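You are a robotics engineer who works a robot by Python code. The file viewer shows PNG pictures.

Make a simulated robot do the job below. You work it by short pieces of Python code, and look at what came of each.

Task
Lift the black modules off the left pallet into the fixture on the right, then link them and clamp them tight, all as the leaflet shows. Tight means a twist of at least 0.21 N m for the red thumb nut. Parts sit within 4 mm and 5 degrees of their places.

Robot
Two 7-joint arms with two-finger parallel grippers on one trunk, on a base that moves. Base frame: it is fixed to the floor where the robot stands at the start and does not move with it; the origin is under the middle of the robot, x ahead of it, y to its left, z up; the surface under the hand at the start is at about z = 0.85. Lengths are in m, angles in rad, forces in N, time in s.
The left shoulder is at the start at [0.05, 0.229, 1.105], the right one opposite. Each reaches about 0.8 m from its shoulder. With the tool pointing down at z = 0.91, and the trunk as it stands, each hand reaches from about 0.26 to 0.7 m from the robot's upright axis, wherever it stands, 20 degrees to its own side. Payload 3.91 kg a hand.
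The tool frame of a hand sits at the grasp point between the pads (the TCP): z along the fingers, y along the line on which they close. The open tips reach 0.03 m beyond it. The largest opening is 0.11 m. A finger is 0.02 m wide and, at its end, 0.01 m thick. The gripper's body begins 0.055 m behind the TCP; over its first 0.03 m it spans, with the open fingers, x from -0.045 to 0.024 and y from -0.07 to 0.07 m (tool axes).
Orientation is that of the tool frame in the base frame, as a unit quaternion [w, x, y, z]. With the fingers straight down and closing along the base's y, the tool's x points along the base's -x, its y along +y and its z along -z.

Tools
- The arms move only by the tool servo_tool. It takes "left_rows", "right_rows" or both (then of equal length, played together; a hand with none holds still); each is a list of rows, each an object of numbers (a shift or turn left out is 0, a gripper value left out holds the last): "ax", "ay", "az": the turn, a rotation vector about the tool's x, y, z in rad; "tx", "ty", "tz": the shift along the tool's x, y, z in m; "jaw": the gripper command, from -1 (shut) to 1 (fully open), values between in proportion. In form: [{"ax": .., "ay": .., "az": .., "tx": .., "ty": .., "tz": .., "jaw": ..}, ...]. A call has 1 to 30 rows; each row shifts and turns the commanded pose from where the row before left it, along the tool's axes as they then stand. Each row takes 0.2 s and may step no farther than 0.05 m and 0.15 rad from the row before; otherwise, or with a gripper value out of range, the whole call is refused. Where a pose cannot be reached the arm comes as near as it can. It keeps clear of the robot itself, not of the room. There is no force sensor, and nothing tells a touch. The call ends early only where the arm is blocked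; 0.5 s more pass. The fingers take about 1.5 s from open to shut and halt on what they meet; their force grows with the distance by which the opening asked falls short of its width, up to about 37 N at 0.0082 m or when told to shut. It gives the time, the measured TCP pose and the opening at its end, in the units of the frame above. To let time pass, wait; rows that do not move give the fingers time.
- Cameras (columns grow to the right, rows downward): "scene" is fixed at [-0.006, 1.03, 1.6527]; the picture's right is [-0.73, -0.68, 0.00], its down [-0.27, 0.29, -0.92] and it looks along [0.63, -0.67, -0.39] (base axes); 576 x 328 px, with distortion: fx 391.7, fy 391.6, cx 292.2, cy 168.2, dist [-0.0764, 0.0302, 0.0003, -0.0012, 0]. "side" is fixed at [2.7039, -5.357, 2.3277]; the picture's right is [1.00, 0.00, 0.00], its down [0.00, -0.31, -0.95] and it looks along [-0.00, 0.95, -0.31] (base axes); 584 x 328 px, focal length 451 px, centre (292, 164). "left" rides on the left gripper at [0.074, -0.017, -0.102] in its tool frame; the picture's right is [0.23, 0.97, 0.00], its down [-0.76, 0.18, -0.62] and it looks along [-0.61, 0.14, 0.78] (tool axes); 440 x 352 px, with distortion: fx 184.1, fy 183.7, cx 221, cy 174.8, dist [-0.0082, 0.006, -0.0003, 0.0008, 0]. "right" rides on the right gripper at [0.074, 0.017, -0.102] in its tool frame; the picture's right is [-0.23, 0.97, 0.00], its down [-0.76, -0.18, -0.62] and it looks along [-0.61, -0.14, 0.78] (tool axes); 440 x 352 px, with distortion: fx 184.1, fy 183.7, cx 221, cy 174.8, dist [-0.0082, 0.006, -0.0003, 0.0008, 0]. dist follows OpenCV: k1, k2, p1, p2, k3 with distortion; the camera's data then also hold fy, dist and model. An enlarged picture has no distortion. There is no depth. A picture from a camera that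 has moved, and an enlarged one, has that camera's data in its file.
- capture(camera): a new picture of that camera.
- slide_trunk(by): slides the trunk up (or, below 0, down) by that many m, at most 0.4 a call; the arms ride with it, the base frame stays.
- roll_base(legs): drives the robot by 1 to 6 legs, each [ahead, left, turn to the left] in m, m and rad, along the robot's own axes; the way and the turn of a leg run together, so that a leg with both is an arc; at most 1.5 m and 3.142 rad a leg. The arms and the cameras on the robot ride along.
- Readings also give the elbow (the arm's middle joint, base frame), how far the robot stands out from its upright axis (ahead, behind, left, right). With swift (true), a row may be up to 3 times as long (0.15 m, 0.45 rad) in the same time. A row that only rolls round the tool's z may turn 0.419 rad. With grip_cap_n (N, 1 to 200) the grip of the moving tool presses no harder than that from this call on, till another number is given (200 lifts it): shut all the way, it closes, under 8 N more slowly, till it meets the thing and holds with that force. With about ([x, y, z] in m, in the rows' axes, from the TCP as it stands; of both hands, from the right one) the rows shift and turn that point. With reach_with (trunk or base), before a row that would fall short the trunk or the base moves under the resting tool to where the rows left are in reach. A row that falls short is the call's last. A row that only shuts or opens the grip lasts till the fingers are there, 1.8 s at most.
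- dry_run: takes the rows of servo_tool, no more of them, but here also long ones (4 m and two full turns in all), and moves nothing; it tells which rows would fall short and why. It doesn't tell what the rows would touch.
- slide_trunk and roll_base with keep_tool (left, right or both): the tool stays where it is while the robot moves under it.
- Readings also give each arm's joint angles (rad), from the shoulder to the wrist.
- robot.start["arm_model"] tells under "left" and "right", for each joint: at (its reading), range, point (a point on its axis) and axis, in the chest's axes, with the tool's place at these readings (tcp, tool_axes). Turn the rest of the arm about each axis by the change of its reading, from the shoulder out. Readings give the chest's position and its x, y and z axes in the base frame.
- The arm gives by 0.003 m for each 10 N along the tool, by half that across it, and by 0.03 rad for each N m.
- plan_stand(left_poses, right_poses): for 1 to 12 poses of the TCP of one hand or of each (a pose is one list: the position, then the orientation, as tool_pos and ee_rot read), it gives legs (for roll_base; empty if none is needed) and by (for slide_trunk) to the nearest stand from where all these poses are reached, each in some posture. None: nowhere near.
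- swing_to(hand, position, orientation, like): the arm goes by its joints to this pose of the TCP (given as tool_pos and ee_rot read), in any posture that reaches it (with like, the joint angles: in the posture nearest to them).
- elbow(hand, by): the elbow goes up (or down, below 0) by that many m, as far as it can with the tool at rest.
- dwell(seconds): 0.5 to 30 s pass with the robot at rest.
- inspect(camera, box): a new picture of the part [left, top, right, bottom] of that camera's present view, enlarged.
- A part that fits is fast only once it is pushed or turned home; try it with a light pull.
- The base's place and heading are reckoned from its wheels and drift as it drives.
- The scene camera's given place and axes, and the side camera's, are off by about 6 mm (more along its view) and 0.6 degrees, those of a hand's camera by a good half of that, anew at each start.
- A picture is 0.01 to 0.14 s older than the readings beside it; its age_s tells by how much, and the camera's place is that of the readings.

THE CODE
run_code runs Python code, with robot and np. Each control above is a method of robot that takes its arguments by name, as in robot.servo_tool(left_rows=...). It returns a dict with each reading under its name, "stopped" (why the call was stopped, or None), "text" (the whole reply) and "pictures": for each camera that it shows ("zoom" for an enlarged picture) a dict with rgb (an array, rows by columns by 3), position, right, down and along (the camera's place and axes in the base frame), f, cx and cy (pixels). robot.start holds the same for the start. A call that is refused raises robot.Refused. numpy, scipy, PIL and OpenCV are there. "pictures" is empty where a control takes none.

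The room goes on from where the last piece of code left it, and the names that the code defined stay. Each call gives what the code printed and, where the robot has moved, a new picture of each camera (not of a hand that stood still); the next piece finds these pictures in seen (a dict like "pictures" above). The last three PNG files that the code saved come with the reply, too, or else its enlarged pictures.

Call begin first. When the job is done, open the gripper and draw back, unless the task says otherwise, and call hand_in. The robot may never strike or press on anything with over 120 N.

Request:
begin()

```text
The code runs in /workdir/runs/start0.
clock: 0.0
left_tool_pos: [0.3921, 0.3652, 1.1973]
left_ee_rot: [0.0, 0.001, 1.0, 0.0]
left_grip_width: 0.11
left_joint angles: [-0.229, 2.304, 0.565, 1.546, 2.293, -1.784, 0.356]
left_elbow: [0.1156, 0.452, 1.3099]
right_tool_pos: [0.4164, -0.005, 1.2688]
right_ee_rot: [-0.001, 0.0, 1.0, 0.0]
right_grip_width: 0.1101
right_joint angles: [2.334, 0.073, -1.562, 0.991, -0.925, 2.011, -2.072]
right_elbow: [0.2747, -0.2328, 1.3206]
trunk travel left (down, up): [-0.325, 0.178]
robot x, y, heading: [0.0004, -0.0042, -0.003]
stands out: [0.462, 0.295, 0.524, 0.295]
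chest position: [0.0, 0.0002, 1.1051]
chest axes: [[1.0, 0.0, 0.0], [0.0, 1.0, 0.0], [0.0, 0.0, 1.0]]
at 0 s; pictures: scene, right, left, side
```

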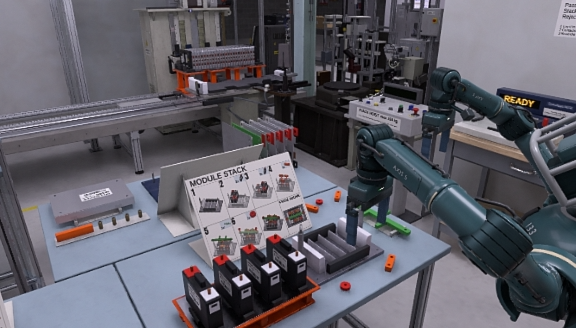

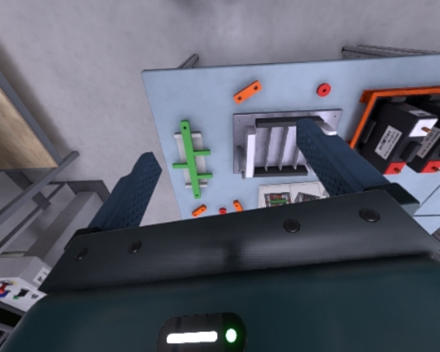

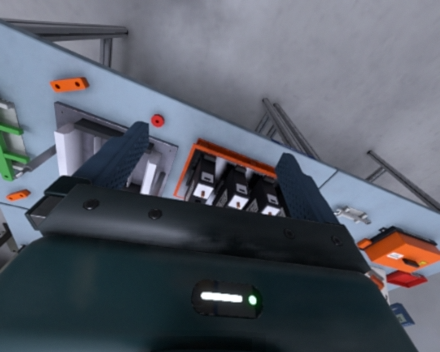

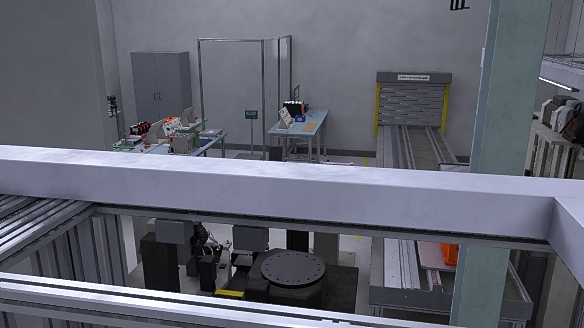

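```python
from PIL import Image
import json
print(robot.start.keys())
print(json.dumps(robot.start['arm_model']))
def sv(p,name,scale=1):
    im=Image.fromarray(p['rgb'])
    if scale!=1: im=im.resize((int(im.width*scale),int(im.height*scale)),Image.LANCZOS)
    im.save(name)
r=robot.inspect(camera='scene',box=[180,145,320,265]); sv(r['pictures']['zoom'],'a.png'); print(r['pictures']['zoom']['rgb'].shape, r['text'])
r=robot.inspect(camera='scene',box=[160,220,330,328]); sv(r['pictures']['zoom'],'b.png')
r=robot.inspect(camera='scene',box=[280,180,430,300]); sv(r['pictures']['zoom'],'c.png')
```

```text
dict_keys(['stopped', 'text', 'clock', 'left_tool_pos', 'left_ee_rot', 'left_grip_width', 'left_joint angles', 'left_elbow', 'right_tool_pos', 'right_ee_rot', 'right_grip_width', 'right_joint angles', 'right_elbow', 'trunk travel left (down, up)', 'robot x, y, heading', 'stands out', 'chest position', 'chest axes', 'pictures', 'arm_model'])
{"left": {"at": [-0.22916, 2.30401, 0.56531, 1.54619, 2.29389, -1.78425, 0.35552], "range": [[-1.15192, 2.96706], [-0.40143, 2.56563], [-2.56563, 2.56563], [0.03491, 2.51327], [-2.86234, 2.86234], [-2.00713, 2.00713], [-3.00197, 3.00197]], "point": [[0.05, 0.1646, 0.0], [0.05, 0.229, 0.0], [0.0641, 0.2981, 0.0606], [0.1154, 0.4522, 0.2059], [0.2059, 0.4346, 0.2392], [0.3928, 0.3652, 0.2824], [0.3928, 0.3652, 0.2274]], "axis": [[0.0, -1.0, 0.0], [0.9739, 0.0, -0.2271], [-0.152, -0.7431, -0.6517], [0.3791, 0.5651, -0.7328], [-0.9162, 0.3401, -0.2118], [-0.348, -0.9375, 0.0], [0.0, 0.0, 1.0]], "slides": [false, false, false, false, false, false, false], "tcp": [0.3928, 0.3652, 0.0924], "tool_axes": [[-1.0, -0.0001, 0.0], [-0.0001, 1.0, 0.0], [0.0, 0.0, -1.0]]}, "right": {"at": [2.33316, 0.07295, -1.5612, 0.99065, -0.92485, 2.00992, -2.07118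], "range": [[-1.15192, 2.96706], [-0.40143, 2.56563], [-2.56563, 2.56563], [0.03491, 2.51327], [-2.86234, 2.86234], [-2.00713, 2.00713], [-3.00197, 3.00197]], "point": [[0.05, -0.1646, 0.0], [0.05, -0.229, 0.0], [0.1171, -0.2358, 0.0641], [0.2745, -0.2317, 0.2147], [0.3277, -0.1676, 0.2664], [0.4163, -0.0056, 0.3532], [0.4163, -0.0055, 0.2982]], "axis": [[0.0, -1.0, 0.0], [0.6906, 0.0, -0.7232], [0.7213, -0.0729, 0.6888], [-0.6911, -0.0096, 0.7227], [0.4339, 0.7942, 0.4255], [-0.8776, 0.4794, 0.0002], [0.0, 0.0003, -1.0]], "slides": [false, false, false, false, false, false, false], "tcp": [0.4163, -0.0055, 0.1632], "tool_axes": [[-1.0, -0.0003, 0.0], [-0.0003, 1.0, 0.0003], [0.0, 0.0003, -1.0]]}}
(326, 576, 3) 2.69 times; it has an f, cx and cy of its own
at 0 s; pictures: a.png, b.png, c.png
```

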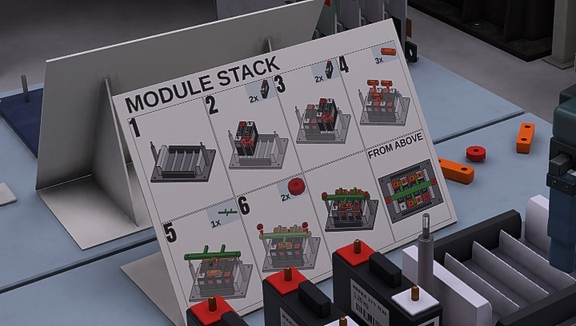

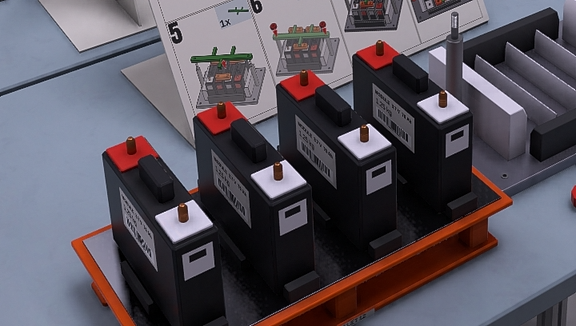

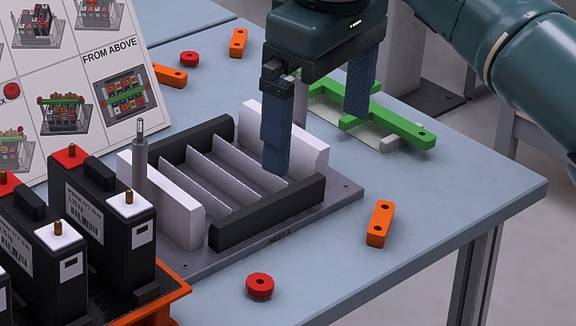

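```python
r=robot.inspect(camera='scene',box=[195,170,255,215]); sv(r['pictures']['zoom'],'a.png',2); print(r['text'])
r=robot.inspect(camera='scene',box=[240,155,310,200]); sv(r['pictures']['zoom'],'b.png',2)
r=robot.inspect(camera='scene',box=[250,195,315,240]); sv(r['pictures']['zoom'],'c.png',2)
```

```text
7.22 times; it has an f, cx and cy of its own
at 0 s; pictures: a.png, b.png, c.png
```

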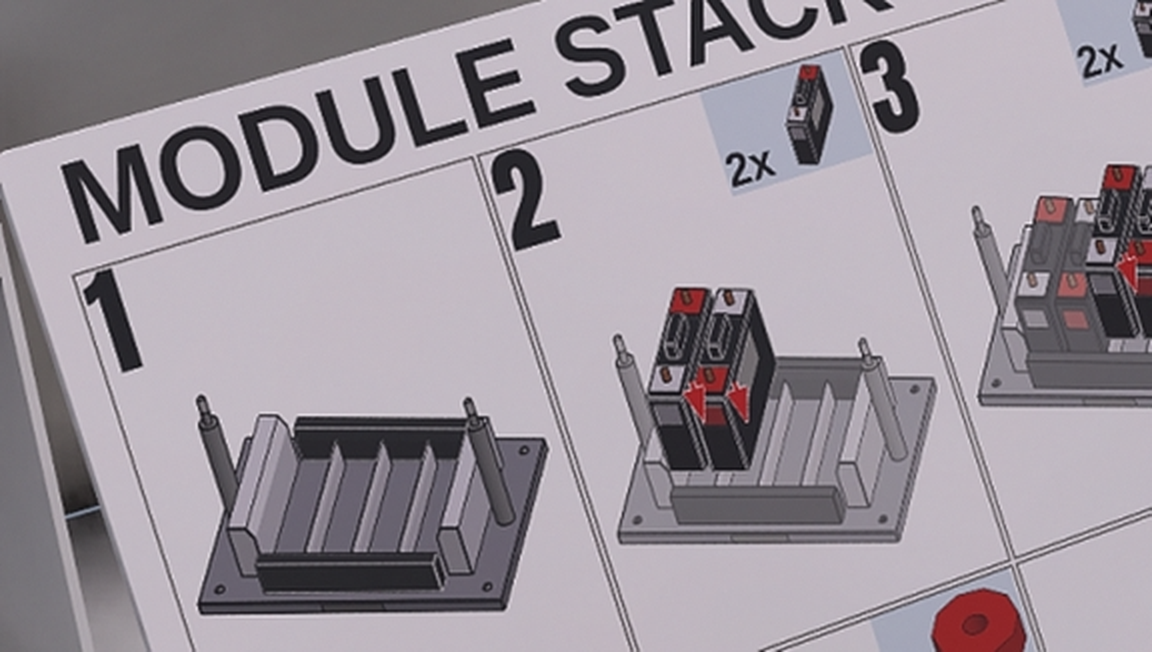

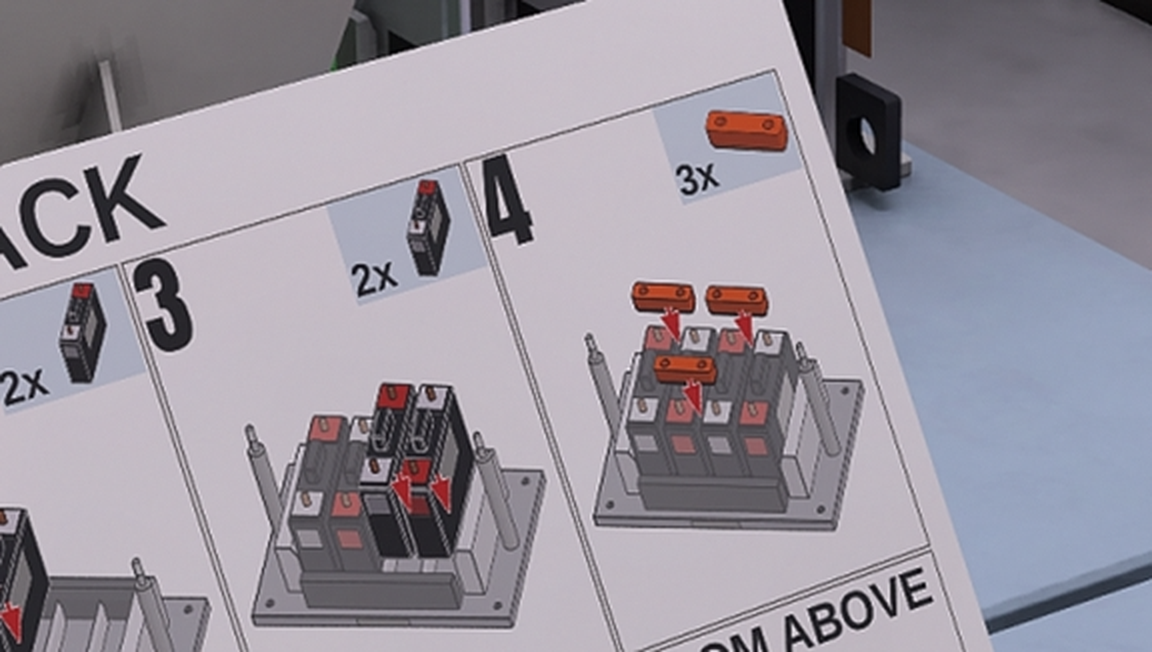

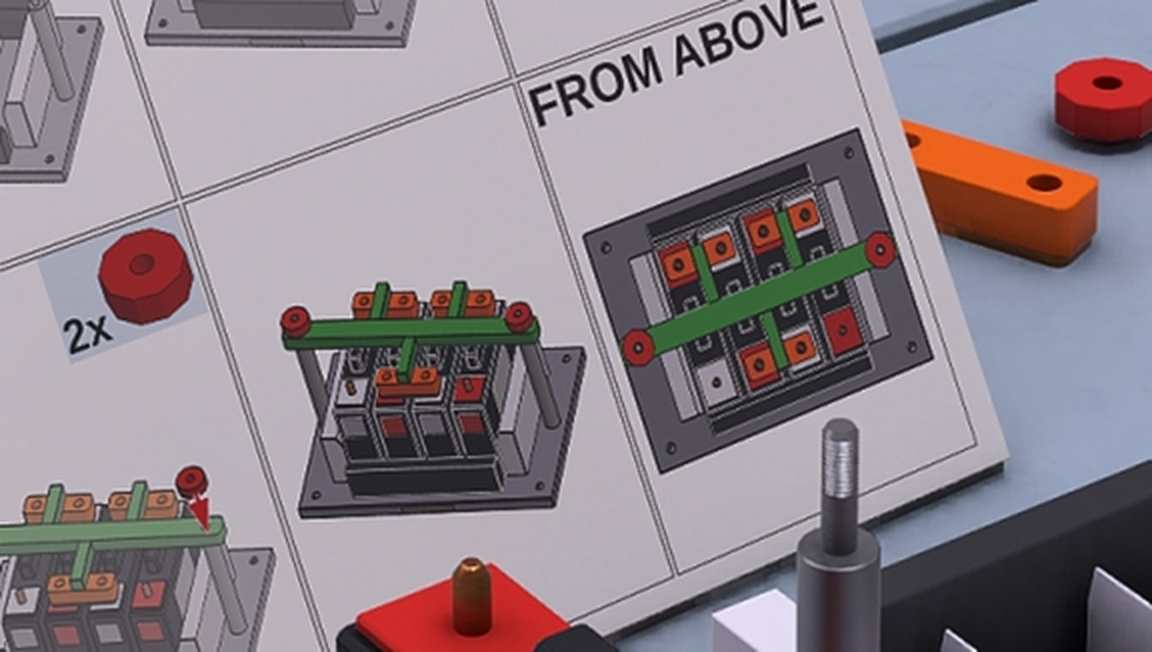

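```python
r=robot.inspect(camera='scene',box=[205,210,275,262]); sv(r['pictures']['zoom'],'a.png',2); print(r['text'])
r=robot.inspect(camera='scene',box=[295,220,395,290]); sv(r['pictures']['zoom'],'b.png',2)
r=robot.inspect(camera='right',box=[160,60,360,230]); sv(r['pictures']['zoom'],'c.png',2); print(r['text'])
print({k:v for k,v in r['pictures']['zoom'].items() if k!='rgb'})
print({k:v for k,v in robot.start['pictures']['right'].items() if k!='rgb'})
```

```text
6.20 times; it has an f, cx and cy of its own
2.05 times; it has an f, cx and cy of its own
{'position': array([0.3441, 0.0114, 1.3709]), 'right': array([ 0.2269,  0.9739, -0.0021]), 'down': array([ 0.761 , -0.176 ,  0.6244]), 'along': array([ 0.6079, -0.1432, -0.781 ]), 'f': 378.0, 'cx': 139.9, 'cy': 236.8, 'age_s': 0.049}
{'position': array([0.3441, 0.0114, 1.3709]), 'right': array([ 0.2269,  0.9739, -0.0021]), 'down': array([ 0.761 , -0.176 ,  0.6244]), 'along': array([ 0.6079, -0.1432, -0.781 ]), 'f': 184.1, 'cx': 221.0, 'cy': 174.8, 'fy': 183.7, 'dist': array([-0.0082,  0.006 , -0.0003,  0.0008,  0.    ]), 'model': 'radial', 'age_s': 0.049}
at 0 s; pictures: a.png, b.png, c.png
```

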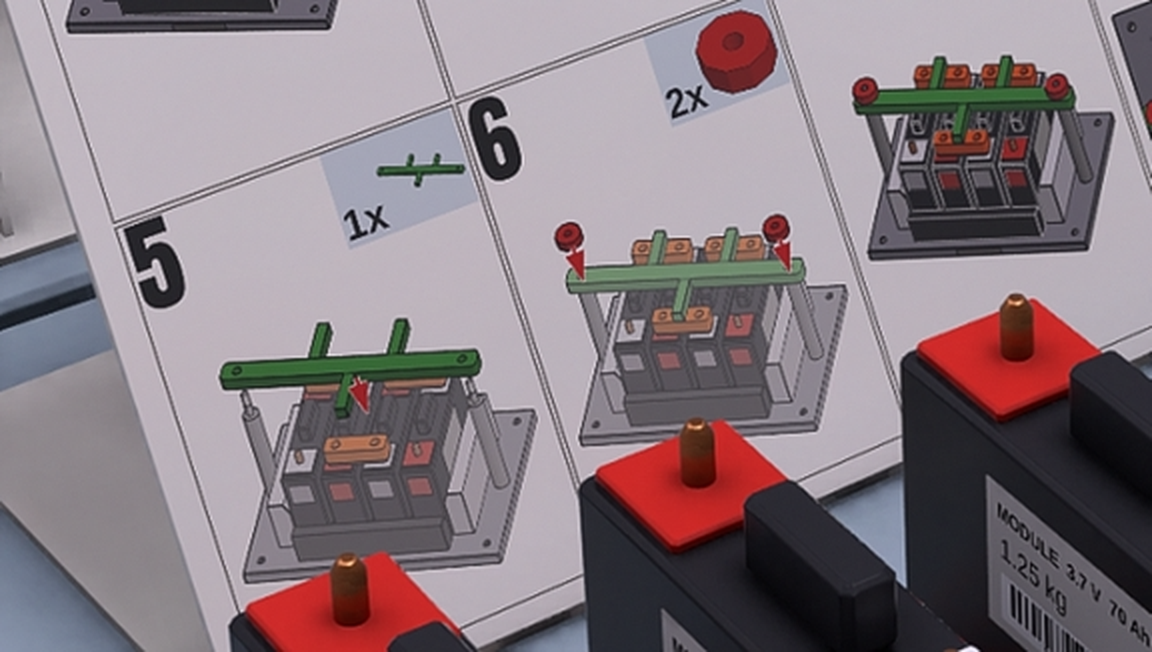

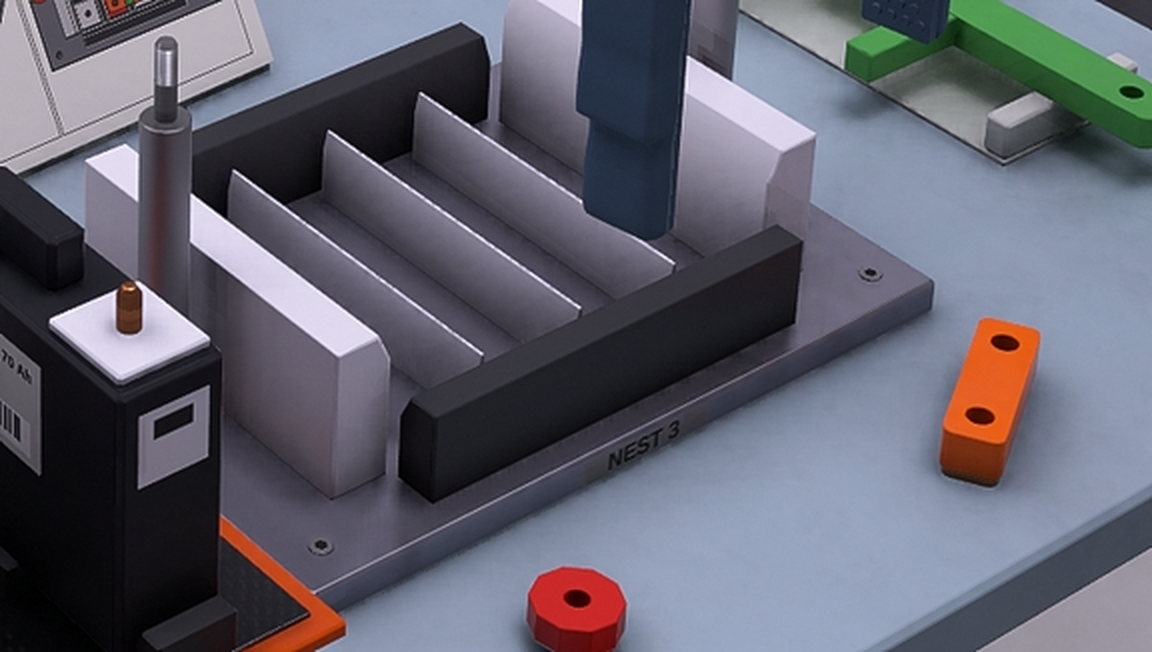

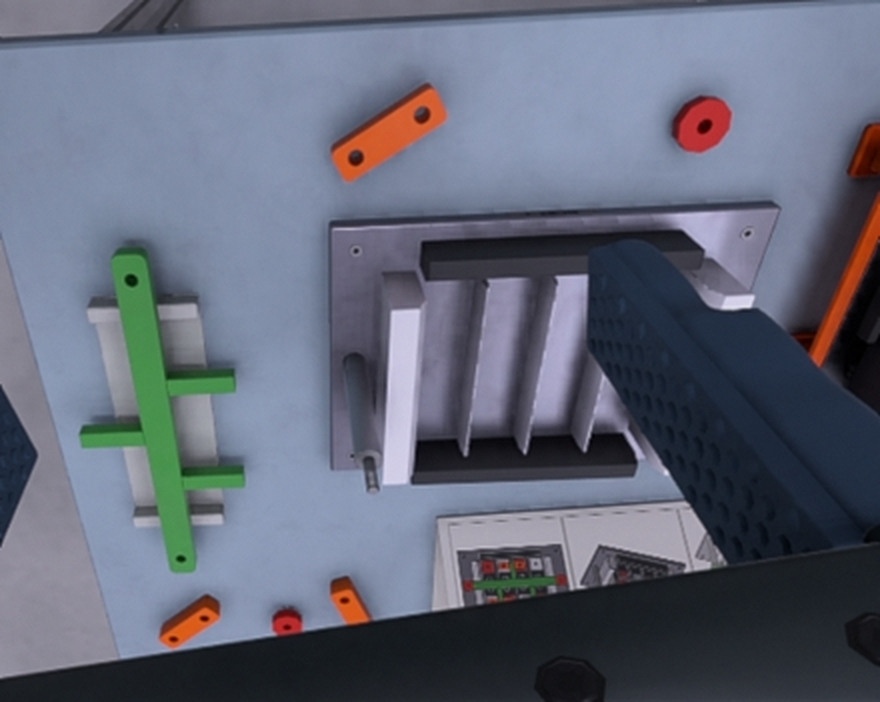

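```python
import cv2
from scipy.spatial.transform import Rotation as Rot
np.set_printoptions(precision=4,suppress=True,linewidth=160)
def ray(p,u,v):
    if 'dist' in p:
        K=np.array([[p['f'],0,p['cx']],[0,p.get('fy',p['f']),p['cy']],[0,0,1.]])
        x,y=cv2.undistortPoints(np.array([[[u,v]]],float),K,np.array(p['dist'],float))[0,0]
    else:
        x=(u-p['cx'])/p['f']; y=(v-p['cy'])/p['f']
    d=np.array(p['along'])+x*np.array(p['right'])+y*np.array(p['down'])
    return np.array(p['position'],float),d/np.linalg.norm(d)
def onz(p,u,v,z):
    o,d=ray(p,u,v); return o+d*(z-o[2])/d[2]
def proj(p,X):
    X=np.atleast_2d(X)-np.array(p['position'])
    M=np.array([p['right'],p['down'],p['along']]).T
    c=np.linalg.solve(M,X.T).T
    x=c[:,0]/c[:,2]; y=c[:,1]/c[:,2]
    if 'dist' in p:
        k1,k2,p1,p2,k3=p['dist']; r2=x*x+y*y; k=1+k1*r2+k2*r2*r2+k3*r2**3
        x,y=x*k+2*p1*x*y+p2*(r2+2*x*x), y*k+p1*(r2+2*y*y)+2*p2*x*y
    return np.stack([p['cx']+p['f']*x,p['cy']+p.get('fy',p['f'])*y],1)
def tri(obs):
    A=np.zeros((3,3));b=np.zeros(3)
    rs=[ray(*o) for o in obs]
    for o,d in rs:
        P=np.eye(3)-np.outer(d,d);A+=P;b+=P@o
    X=np.linalg.solve(A,b)
    return X,[float(np.linalg.norm(np.cross(X-o,d))) for o,d in rs]
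S=robot.start['pictures']
for n,(u,v) in dict(nut1=(345,286),link1=(390,262),nut2=(319,202),link2=(338,196),link3=(312,208),barend=(406,232),tablecorner=(449,246)).items():
    print(n,onz(S['scene'],u,v,0.86))
for n,(u,v) in dict(nut1=(324,89),link1=(247,92),nut2=(223,211),link2=(199,211),link3=(238,206),barend=(184,124),barend2=(197,195),corner=(143,70),fx0=(233,114),fx1=(341,109),fx2=(233,173)).items():
    print(n,onz(S['right'],u,v,0.86))
print(tri([(S['scene'],345,285),(S['right'],324,89),(S['left'],157,121)]))
print(tri([(S['scene'],390,261),(S['right'],247,92),(S['left'],70,85)]))
for n,(u,v) in dict(m1=(210,294),m2=(241,279),m3=(270,266),m4=(297,255),r1=(191,271),r4=(275,237)).items():
    print(n,onz(S['scene'],u,v,0.99))
```

```text
nut1 [0.5201 0.2341 0.86  ]
link1 [0.4807 0.0364 0.86  ]
nut2 [ 0.9214 -0.1276  0.86  ]
link2 [ 0.8957 -0.2278  0.86  ]
link3 [ 0.9092 -0.0671  0.86  ]
barend [ 0.531  -0.1663  0.86  ]
tablecorner [ 0.3722 -0.1868  0.86  ]
nut1 [0.5244 0.2418 0.86  ]
link1 [0.4867 0.0468 0.86  ]
nut2 [ 0.9346 -0.1185  0.86  ]
link2 [ 0.9119 -0.2173  0.86  ]
link3 [ 0.9178 -0.0515  0.86  ]
barend [ 0.5325 -0.1443  0.86  ]
barend2 [ 0.8191 -0.1964  0.86  ]
corner [ 0.3783 -0.1938  0.86  ]
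fx0 [0.5358 0.0003 0.86  ]
fx1 [0.5894 0.2933 0.86  ]
fx2 [ 0.7434 -0.0392  0.86  ]
(array([0.5213, 0.2373, 0.8684]), [0.0033883434577142474, 0.0006130179905385529, 0.0032172373607304073])
(array([0.4825, 0.047 , 0.8684]), [0.006013365833755592, 0.0018839564900806443, 0.005426057753115792])
m1 [0.6588 0.6166 0.99  ]
m2 [0.6473 0.5267 0.99  ]
m3 [0.6319 0.4372 0.99  ]
m4 [0.6123 0.35   0.99  ]
r1 [0.7695 0.598  0.99  ]
r4 [0.7235 0.3279 0.99  ]
at 0 s; pictures: none, as the robot has not moved
```

```python
ST=dict(robot.start)
def upd(r):
    for k,v in r.items():
        if k not in('pictures','text'): ST[k]=v
    return r
def q2R(q): return Rot.from_quat([q[1],q[2],q[3],q[0]]).as_matrix()
def R2q(R):
    x,y,z,w=Rot.from_matrix(R).as_quat(); return [float(w),float(x),float(y),float(z)]
def pose(h): return np.array(ST[h+'_tool_pos'],float),q2R(ST[h+'_ee_rot'])
R0=np.diag([-1.,1,-1])
def Rz(a): return Rot.from_euler('z',a,degrees=True).as_matrix()
def Ry(a): return Rot.from_euler('y',a,degrees=True).as_matrix()
def Rx(a): return Rot.from_euler('x',a,degrees=True).as_matrix()
def down(yaw=0,pitch=0,roll=0):
    # pitch>0: fingers point ahead
    return Rz(yaw)@Ry(-pitch)@Rx(roll)@R0
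def mkrows(p0,R0_,p1,R1,step=0.04,astep=0.12,jaw=None):
    rv=Rot.from_matrix(R0_.T@R1).as_rotvec()
    n=max(1,int(np.ceil(np.linalg.norm(p1-p0)/step-1e-9)),int(np.ceil(np.linalg.norm(rv)/astep-1e-9)))
    rows=[];R=R0_.copy();dR=Rot.from_rotvec(rv/n).as_matrix()
    for i in range(n):
        t=R.T@((p1-p0)/n)
        row=dict(tx=float(t[0]),ty=float(t[1]),tz=float(t[2]),ax=float(rv[0]/n),ay=float(rv[1]/n),az=float(rv[2]/n))
        if jaw is not None: row['jaw']=float(jaw)
        rows.append(row);R=R@dR
    return rows
def show(h):
    p,R=pose(h); 
    e=Rot.from_matrix(R@R0.T).as_euler('ZYX',degrees=True)
    print(h,p,'yaw,pitch,roll',np.round([e[0],-e[1],e[2]],2),'w',ST[h+'_grip_width'],'q',np.round(ST[h+'_joint angles'],2),'t',ST['clock'])
r=robot.inspect(camera='left',box=[0,0,440,250]); sv(r['pictures']['zoom'],'a.png',2)
r=robot.inspect(camera='right',box=[0,0,440,280]); sv(r['pictures']['zoom'],'b.png',2)
r=robot.inspect(camera='scene',box=[300,130,576,328]); sv(r['pictures']['zoom'],'c.png',2)
def P(p,R): return [float(x) for x in p]+R2q(R)
print(robot.plan_stand(right_poses=[P([0.93,-0.12,0.88],down(-10)),P([0.905,-0.22,0.88],down(-10)),P([0.665,0.127,1.05],down(-10))])['text'])
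print(robot.plan_stand(left_poses=[P([0.714,0.607,1.0],down(-10)),P([0.714,0.607,1.15],down(-10)),P([0.665,0.06,1.15],down(-10))])['text'])
for nm,uv in dict(legL=(107,66),legL2=(257,133),legL3=(325,168)).items(): print(nm,onz(S['left'],*uv,0.0))
```

```text
legs: [[0.225, 0.15, 0.0], [0.0, 0.0, 1.047]]
by: 0.0
legs: [[0.225, 0.15, 0.0], [0.0, 0.0, -0.524]]
by: 0.0
legL [ 0.6525 -0.2952  0.    ]
legL2 [0.8651 0.7568 0.    ]
legL3 [1.0436 1.4516 0.    ]
at 0 s; pictures: scene, side, a.png, b.png, c.png
```

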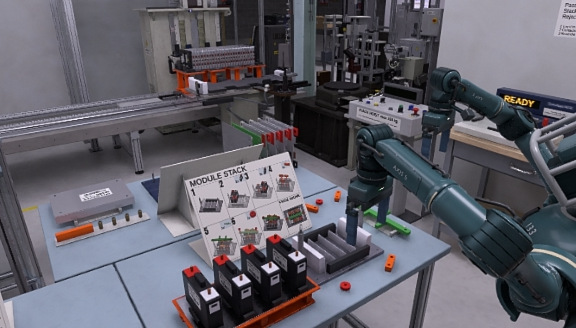

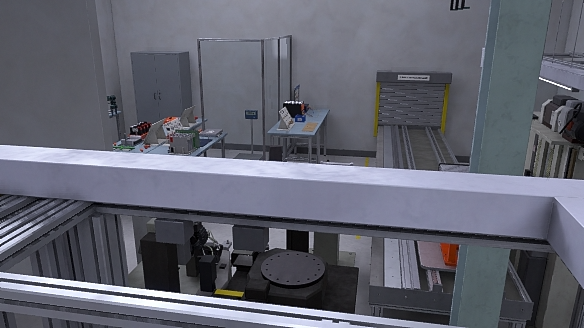

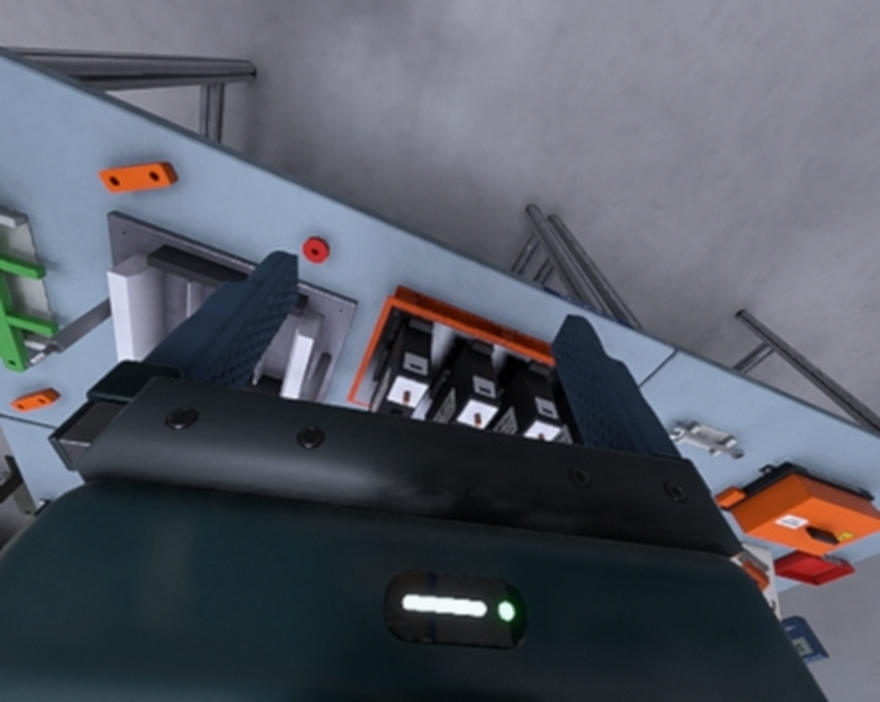

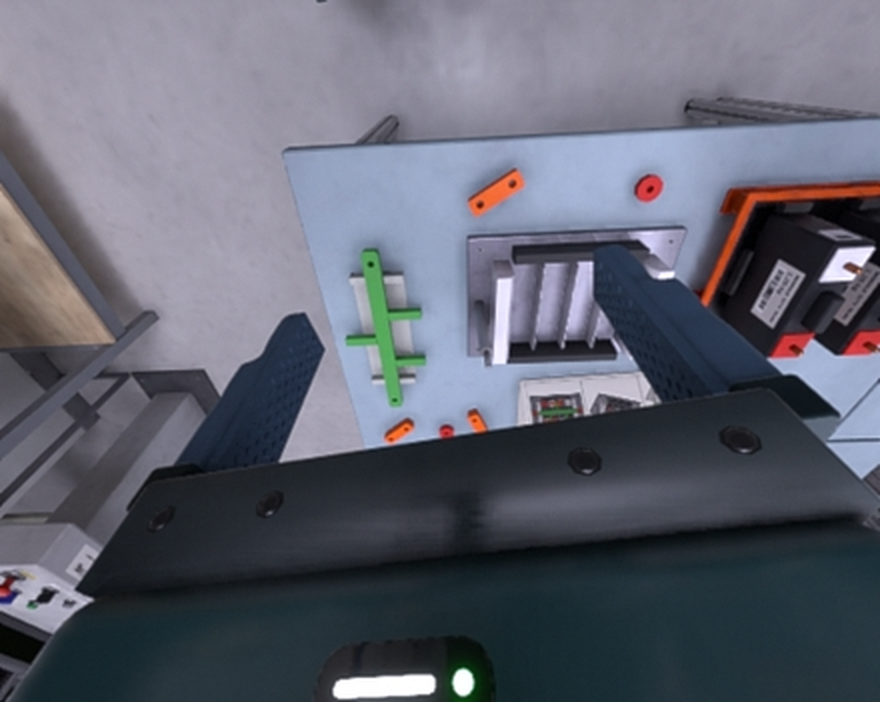

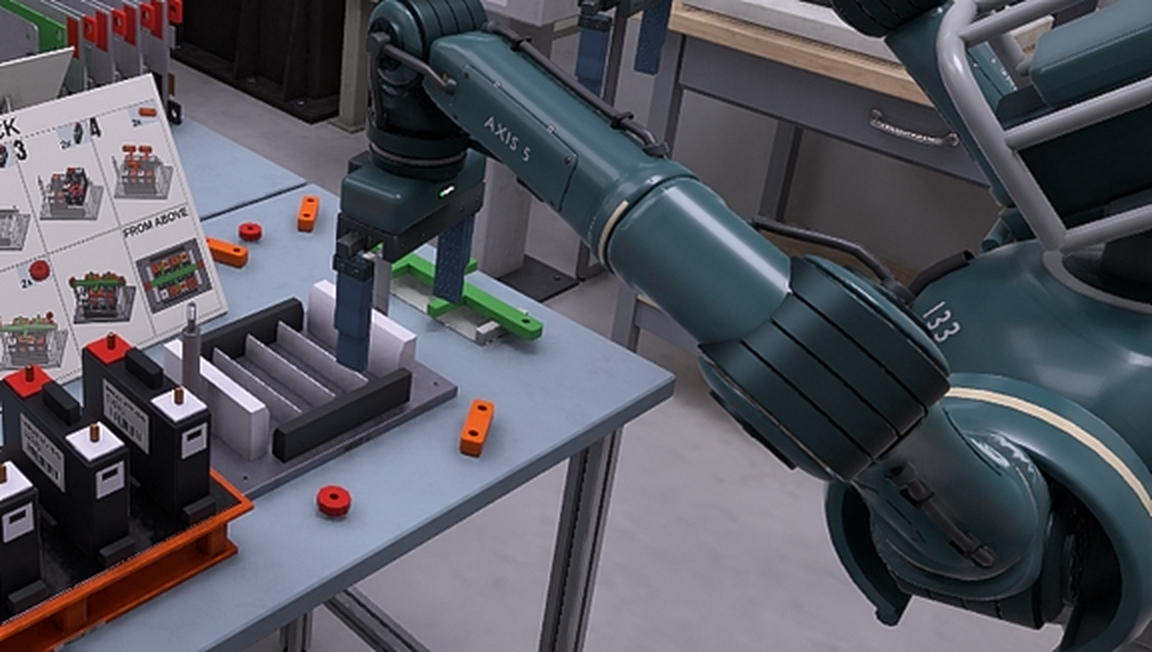

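```python
def servo(h,rows,**kw):
    r=None
    for i in range(0,len(rows),30):
        r=upd(robot.servo_tool(**{h+'_rows':rows[i:i+30]},**kw))
        if r['stopped']: print('STOPPED',r['stopped']); break
    return r
def go(h,p,R=None,step=0.04,astep=0.12,jaw=None,**kw):
    p0,Ra=pose(h)
    if R is None: R=Ra
    return servo(h,mkrows(p0,Ra,np.array(p,float),R,step,astep,jaw),**kw)
print(onz(S['right'],199,59,0),onz(S['right'],343,54,0),onz(S['left'],128,35,0),onz(S['left'],265,102,0))
r=go('left',[0.392,0.365,1.22],down(-130))
print(r['text']); show('left'); print(r['pictures'].keys())
```

```text
[ 0.4607 -0.1624  0.    ] [0.6399 0.7214 0.    ] [ 0.4646 -0.1572  0.    ] [0.6344 0.7303 0.    ]
clock: 4.2
left_tool_pos: [0.3926, 0.3659, 1.2203]
left_ee_rot: [0.001, 0.907, 0.421, -0.001]
left_grip_width: 0.11
left_joint angles: [-0.335, 2.255, 0.787, 1.473, 2.22, -1.922, -1.866]
left_elbow: [0.1298, 0.4602, 1.2971]
right_tool_pos: [0.4162, -0.0049, 1.2688]
right_ee_rot: [-0.001, 0.0, 1.0, 0.0]
right_grip_width: 0.1101
right_joint angles: [2.334, 0.073, -1.562, 0.991, -0.925, 2.009, -2.072]
right_elbow: [0.2747, -0.2328, 1.3206]
left joints allow a turn about the tool's z of: [1.222, -5.061]
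trunk travel left (down, up): [-0.325, 0.178]
robot x, y, heading: [0.0004, -0.0042, -0.003]
stands out: [0.462, 0.295, 0.531, 0.295]
chest position: [-0.0001, 0.0002, 1.1052]
chest axes: [[1.0, 0.0, 0.0001], [0.0, 1.0, 0.0], [-0.0001, 0.0, 1.0]]
left [0.3926 0.3659 1.2203] yaw,pitch,roll [-130.2     0.15    0.06] w 0.11 q [-0.34  2.26  0.79  1.47  2.22 -1.92 -1.87] t 4.2
dict_keys([])
at 4 s; pictures: scene, left, side
```

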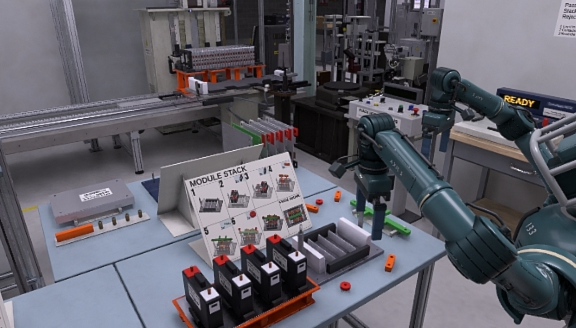

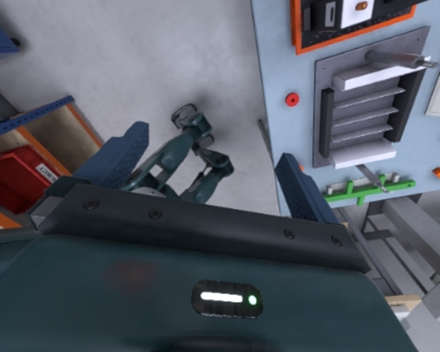

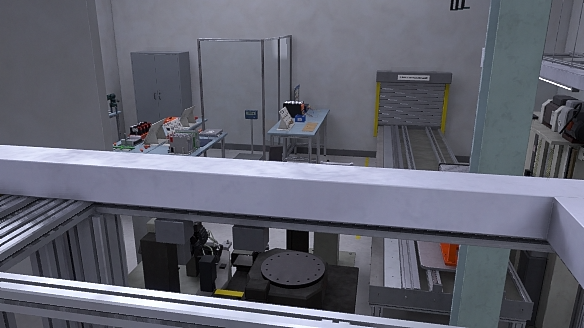

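```python
r=go('left',[0.392,0.365,1.22],down(-130,35)); show('left')
r=robot.inspect(camera='left',box=[0,0,440,260]); sv(r['pictures']['zoom'],'a.png',2); Z1=r['pictures']['zoom']
```

```text
left [0.3912 0.3644 1.2189] yaw,pitch,roll [-129.69   29.23   -0.17] w 0.11 q [-0.36  2.5   0.27  1.17  2.86 -2.01 -2.18] t 5.8
at 6 s; pictures: scene, left, side, a.png
```

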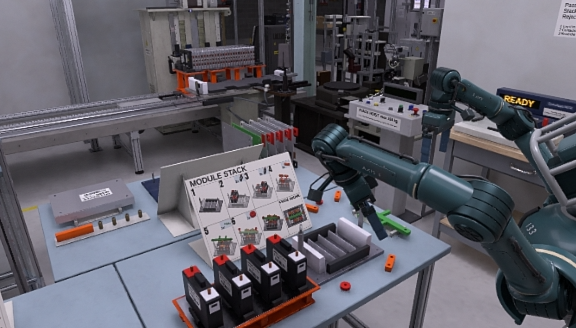

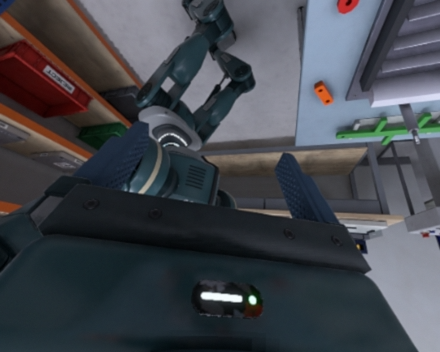

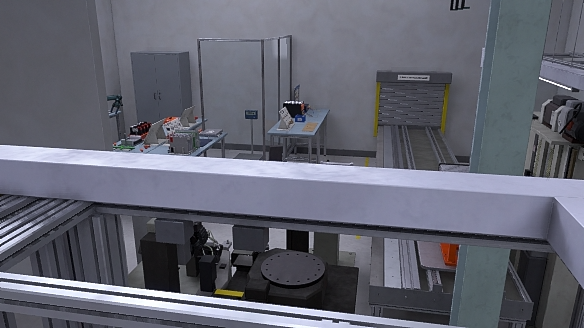

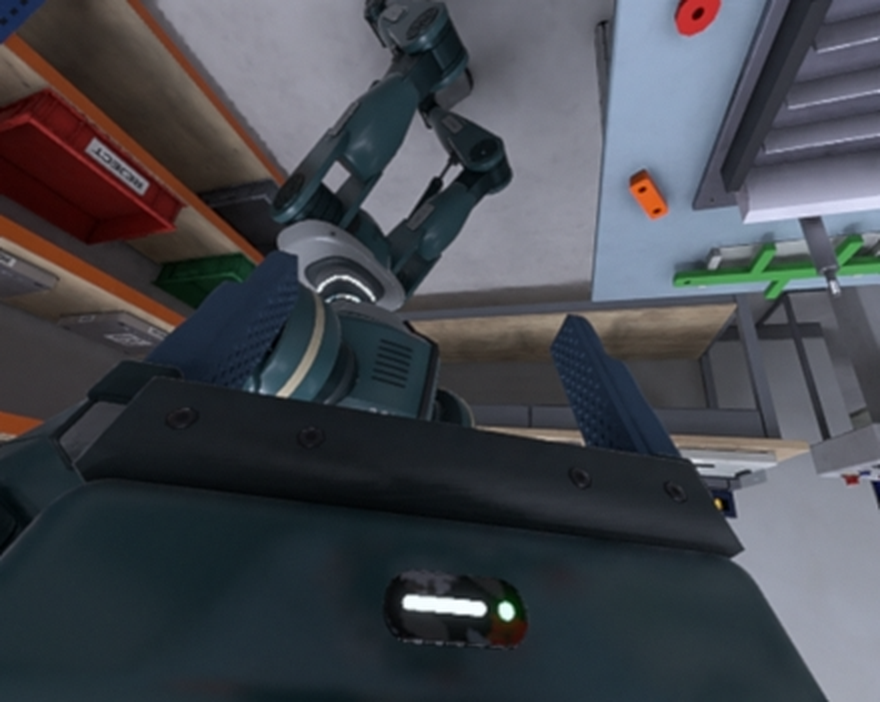

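```python
r=go('left',[0.392,0.365,1.2],down(0)); show('left')
r=upd(robot.slide_trunk(by=0.10)); print(r['stopped']); show('left'); show('right')
r=upd(robot.roll_base(legs=[[0.0,0.195,0.0],[0,0,-0.178],[0.175,0.0,0.0]])); print(r['text'])
```

```text
left [0.3925 0.3651 1.1995] yaw,pitch,roll [ 0.23  0.34 -0.12] w 0.11 q [-0.18  2.36  0.46  1.54  2.36 -1.73  0.31] t 10.3
None
left [0.3938 0.3653 1.2994] yaw,pitch,roll [ 0.12  0.34 -0.23] w 0.11 q [-0.18  2.36  0.46  1.54  2.36 -1.74  0.31] t 12.0
right [ 0.4167 -0.0061  1.3676] yaw,pitch,roll [ 0.   -0.11  0.  ] w 0.1101 q [ 2.33  0.07 -1.56  0.99 -0.92  2.01 -2.07] t 12.0
clock: 16.6
left_tool_pos: [0.6268, 0.4455, 1.3]
left_ee_rot: [0.003, 0.09, 0.996, -0.003]
left_grip_width: 0.11
left_joint angles: [-0.18, 2.365, 0.463, 1.539, 2.356, -1.735, 0.305]
left_elbow: [0.3593, 0.5715, 1.425]
right_tool_pos: [0.5824, 0.0785, 1.3688]
right_ee_rot: [0.0, 0.091, 0.996, 0.0]
right_grip_width: 0.1101
right_joint angles: [2.334, 0.073, -1.562, 0.99, -0.923, 2.011, -2.072]
right_elbow: [0.4024, -0.1186, 1.4201]
trunk travel left (down, up): [-0.425, 0.078]
robot x, y, heading: [0.1784, 0.1574, -0.183]
stands out: [0.462, 0.295, 0.511, 0.295]
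chest position: [0.1739, 0.1586, 1.2047]
chest axes: [[0.9835, -0.1809, 0.0004], [0.1809, 0.9835, 0.0], [-0.0004, 0.0001, 1.0]]
at 17 s; pictures: scene, right, left, side
```

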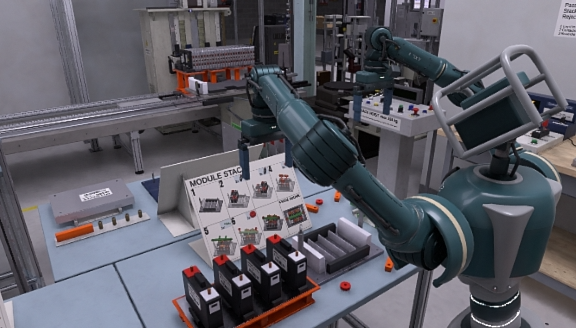

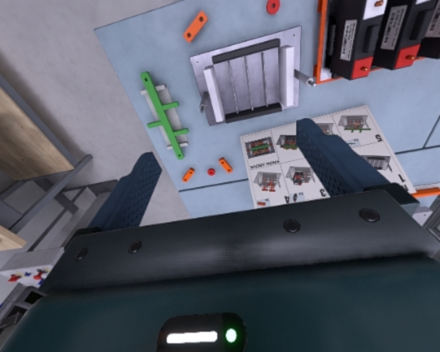

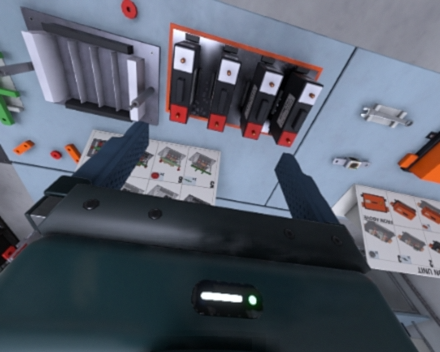

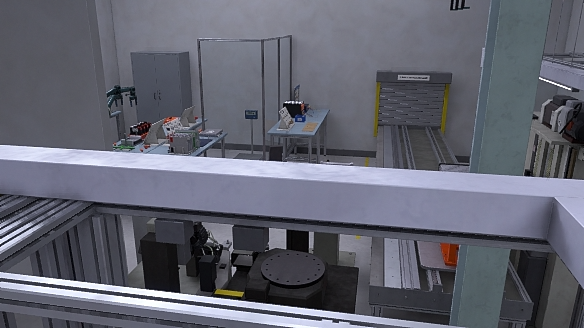

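```python
import time
TH=-10.4
def T(u,v,z): return Rz(TH)@np.array([u,v,z])
def iT(p): return (Rz(-TH)@np.asarray(p,float).T).T
def D(yaw=0,pitch=0,roll=0): return down(TH+yaw,pitch,roll)
def show(h):
    p,R=pose(h); 
    e=Rot.from_matrix(Rz(-TH)@R@R0.T).as_euler('ZYX',degrees=True)
    print(h,'uvz',iT(p),'ypr',np.round([e[0],-e[1],e[2]],2),'w',ST[h+'_grip_width'],'q',np.round(ST[h+'_joint angles'],2),'t',ST['clock'])
def mosaic(cam,box=(0,0,440,264),k=3):
    x0,y0,x1,y1=box
    W0,H0=(440,352) if cam in('left','right') else (576,328)
    f0,cx0,cy0=(184.1,221,174.8) if cam in('left','right') else (391.7,292.2,168.2)
    tw,th=W0/k*0.96,H0/k*0.96
    nx=int(np.ceil((x1-x0)/tw));ny=int(np.ceil((y1-y0)/th))
    f=f0*k;cx=(cx0-x0)*k;cy=(cy0-y0)*k
    W,H=int((x1-x0)*k),int((y1-y0)*k)
    out=np.zeros((H,W,3),np.uint8)
    for j in range(ny):
        for i in range(nx):
            mx=x0+(i+.5)*(x1-x0)/nx;my=y0+(j+.5)*(y1-y0)/ny
            b=[mx-W0/k/2,my-H0/k/2,mx+W0/k/2,my+H0/k/2]
            b=[max(0,b[0]),max(0,b[1]),min(W0,b[2]),min(H0,b[3])]
            r=robot.inspect(camera=cam,box=[float(x) for x in b]);z=r['pictures']['zoom']
            s=f/z['f'];M=np.array([[s,0,cx-s*z['cx']],[0,s,cy-s*z['cy']]])
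            w=cv2.warpAffine(z['rgb'],M,(W,H),flags=cv2.INTER_CUBIC)
            m=cv2.warpAffine(np.full(z['rgb'].shape[:2],255,np.uint8),M,(W,H))==255
            m=cv2.erode(m.astype(np.uint8),np.ones((3,3)))>0
            out[m]=w[m]
    p=dict(z);p.update(rgb=out,f=f,cx=cx,cy=cy,cam=cam)
    if cam in('left','right'): p['tp'],p['tR']=pose(cam)
    return p
go('left',T(0.56,0.50,1.16),D(0)); show('left')
t=time.time(); m=mosaic('left'); print(time.time()-t); sv(m,'a.png'); print({k:v for k,v in m.items() if k!='rgb'})
r=robot.inspect(camera='left',box=[100,50,200,130]);print({k:v for k,v in r['pictures']['zoom'].items() if k!='rgb'},r.keys())
```

```text
left uvz [0.5615 0.5013 1.1597] ypr [ 0.19 -0.01  0.11] w 0.11 q [-0.42  2.33  0.48  1.82  2.22 -1.37  0.53] t 18.0
9.603254079818726
{'position': array([0.5676, 0.3879, 1.26  ]), 'right': array([-0.05  ,  0.9988,  0.0039]), 'down': array([0.781 , 0.0367, 0.6234]), 'along': array([ 0.6226,  0.0342, -0.7819]), 'f': 552.3, 'cx': 663, 'cy': 524.4000000000001, 'age_s': 0.036, 'cam': 'left', 'tp': array([0.6428, 0.3917, 1.1597]), 'tR': array([[-0.9842,  0.1773,  0.0002],
       [ 0.1773,  0.9842,  0.002 ],
       [ 0.0002,  0.002 , -1.    ]])}
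{'position': array([0.5676, 0.3879, 1.26  ]), 'right': array([-0.05  ,  0.9988,  0.0039]), 'down': array([0.781 , 0.0367, 0.6234]), 'along': array([ 0.6226,  0.0342, -0.7819]), 'f': 802.6, 'cx': 530.7, 'cy': 546.6, 'age_s': 0.036} dict_keys(['stopped', 'text', '4.36 times; it has an f, cx and cy of its own', 'pictures'])
at 18 s; pictures: scene, left, side, a.png
```

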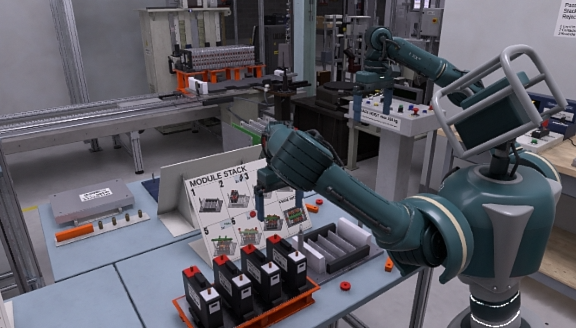

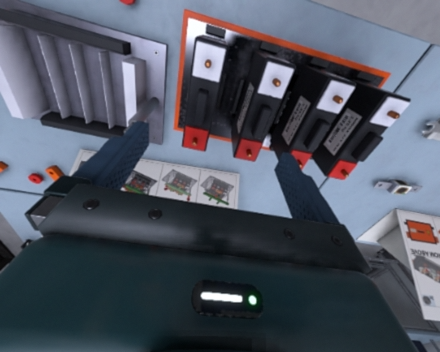

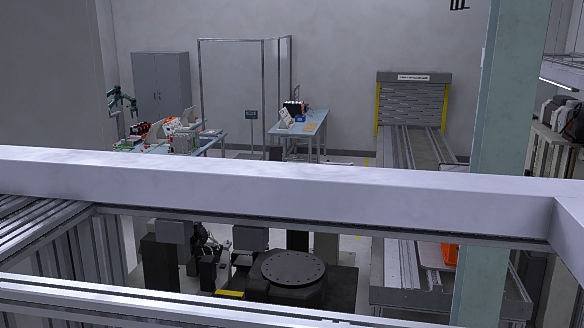

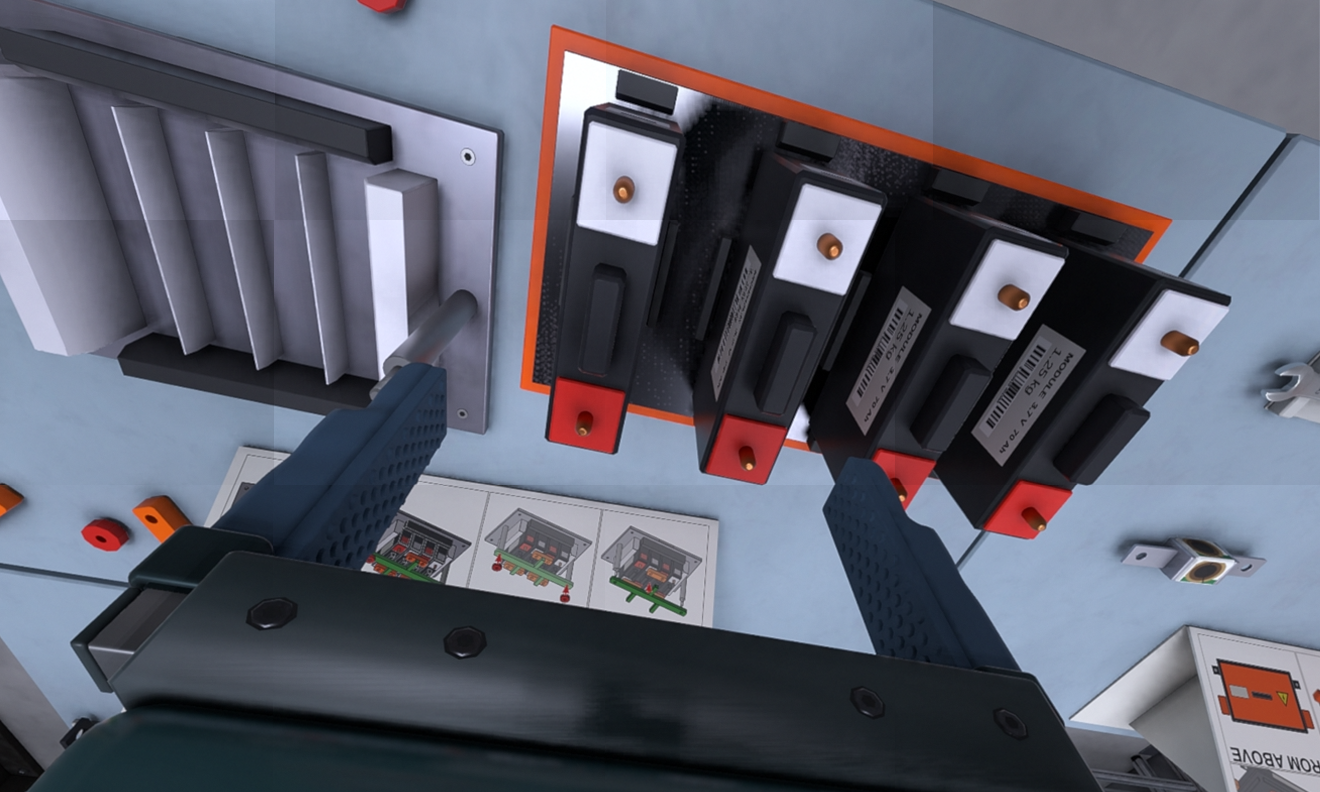

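```python
VL=[m]
go('right',T(0.50,-0.12,1.25),D(0)); show('right')
for (u,v,z,y,p,ro) in [(0.56,0.36,1.16,0,-15,0),(0.58,0.36,1.16,-50,0,0),(0.60,0.42,1.16,-100,0,0),(0.58,0.36,1.16,40,0,0),(0.58,0.26,1.16,90,0,0)]:
    go('left',T(u,v,z),D(y,p,ro)); show('left')
    VL.append(mosaic('left',box=(0,0,440,220)))
def sheet(ps,name,cols=2,s=0.6):
    ims=[cv2.resize(p['rgb'] if isinstance(p,dict) else p,None,fx=s,fy=s,interpolation=cv2.INTER_AREA if s<1 else cv2.INTER_CUBIC) for p in ps]
    h=max(i.shape[0] for i in ims);w=max(i.shape[1] for i in ims);rows=(len(ims)+cols-1)//cols
    o=np.zeros((rows*h,cols*w,3),np.uint8)
    for k,i in enumerate(ims): o[k//cols*h:k//cols*h+i.shape[0],k%cols*w:k%cols*w+i.shape[1]]=i
    Image.fromarray(o).save(name)
sheet(VL[1:],'a.png')
```

```text
right uvz [ 0.4994 -0.1232  1.2483] ypr [ 0.07 -0.    0.  ] w 0.1101 q [ 2.4   1.11 -1.79  1.87 -1.05  1.96 -2.32] t 20.3
left uvz [0.5572 0.3577 1.1602] ypr [ -0.09 -15.15   0.34] w 0.11 q [-0.83  2.56  0.98  1.66  2.36 -1.6   0.84] t 21.6
left uvz [0.5799 0.3639 1.1602] ypr [-50.01   0.21  -0.14] w 0.11 q [-0.87  2.46  1.13  1.77  2.09 -1.5   0.08] t 23.6
left uvz [0.6004 0.4204 1.1595] ypr [-99.8    0.41  -0.01] w 0.11 q [-0.92  2.35  1.14  1.7   2.02 -1.58 -0.93] t 25.8
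left uvz [0.5803 0.3591 1.1595] ypr [39.94  0.39  0.13] w 0.11 q [-0.79  2.51  1.02  1.78  2.15 -1.44  1.62] t 30.4
left uvz [0.5783 0.3065 1.1578] ypr [67.79  0.09 -0.31] w 0.11 q [-1.16  2.56  1.5   1.73  1.93 -1.67  2.34] t 31.8
at 32 s; pictures: scene, right, left, side, a.png
```

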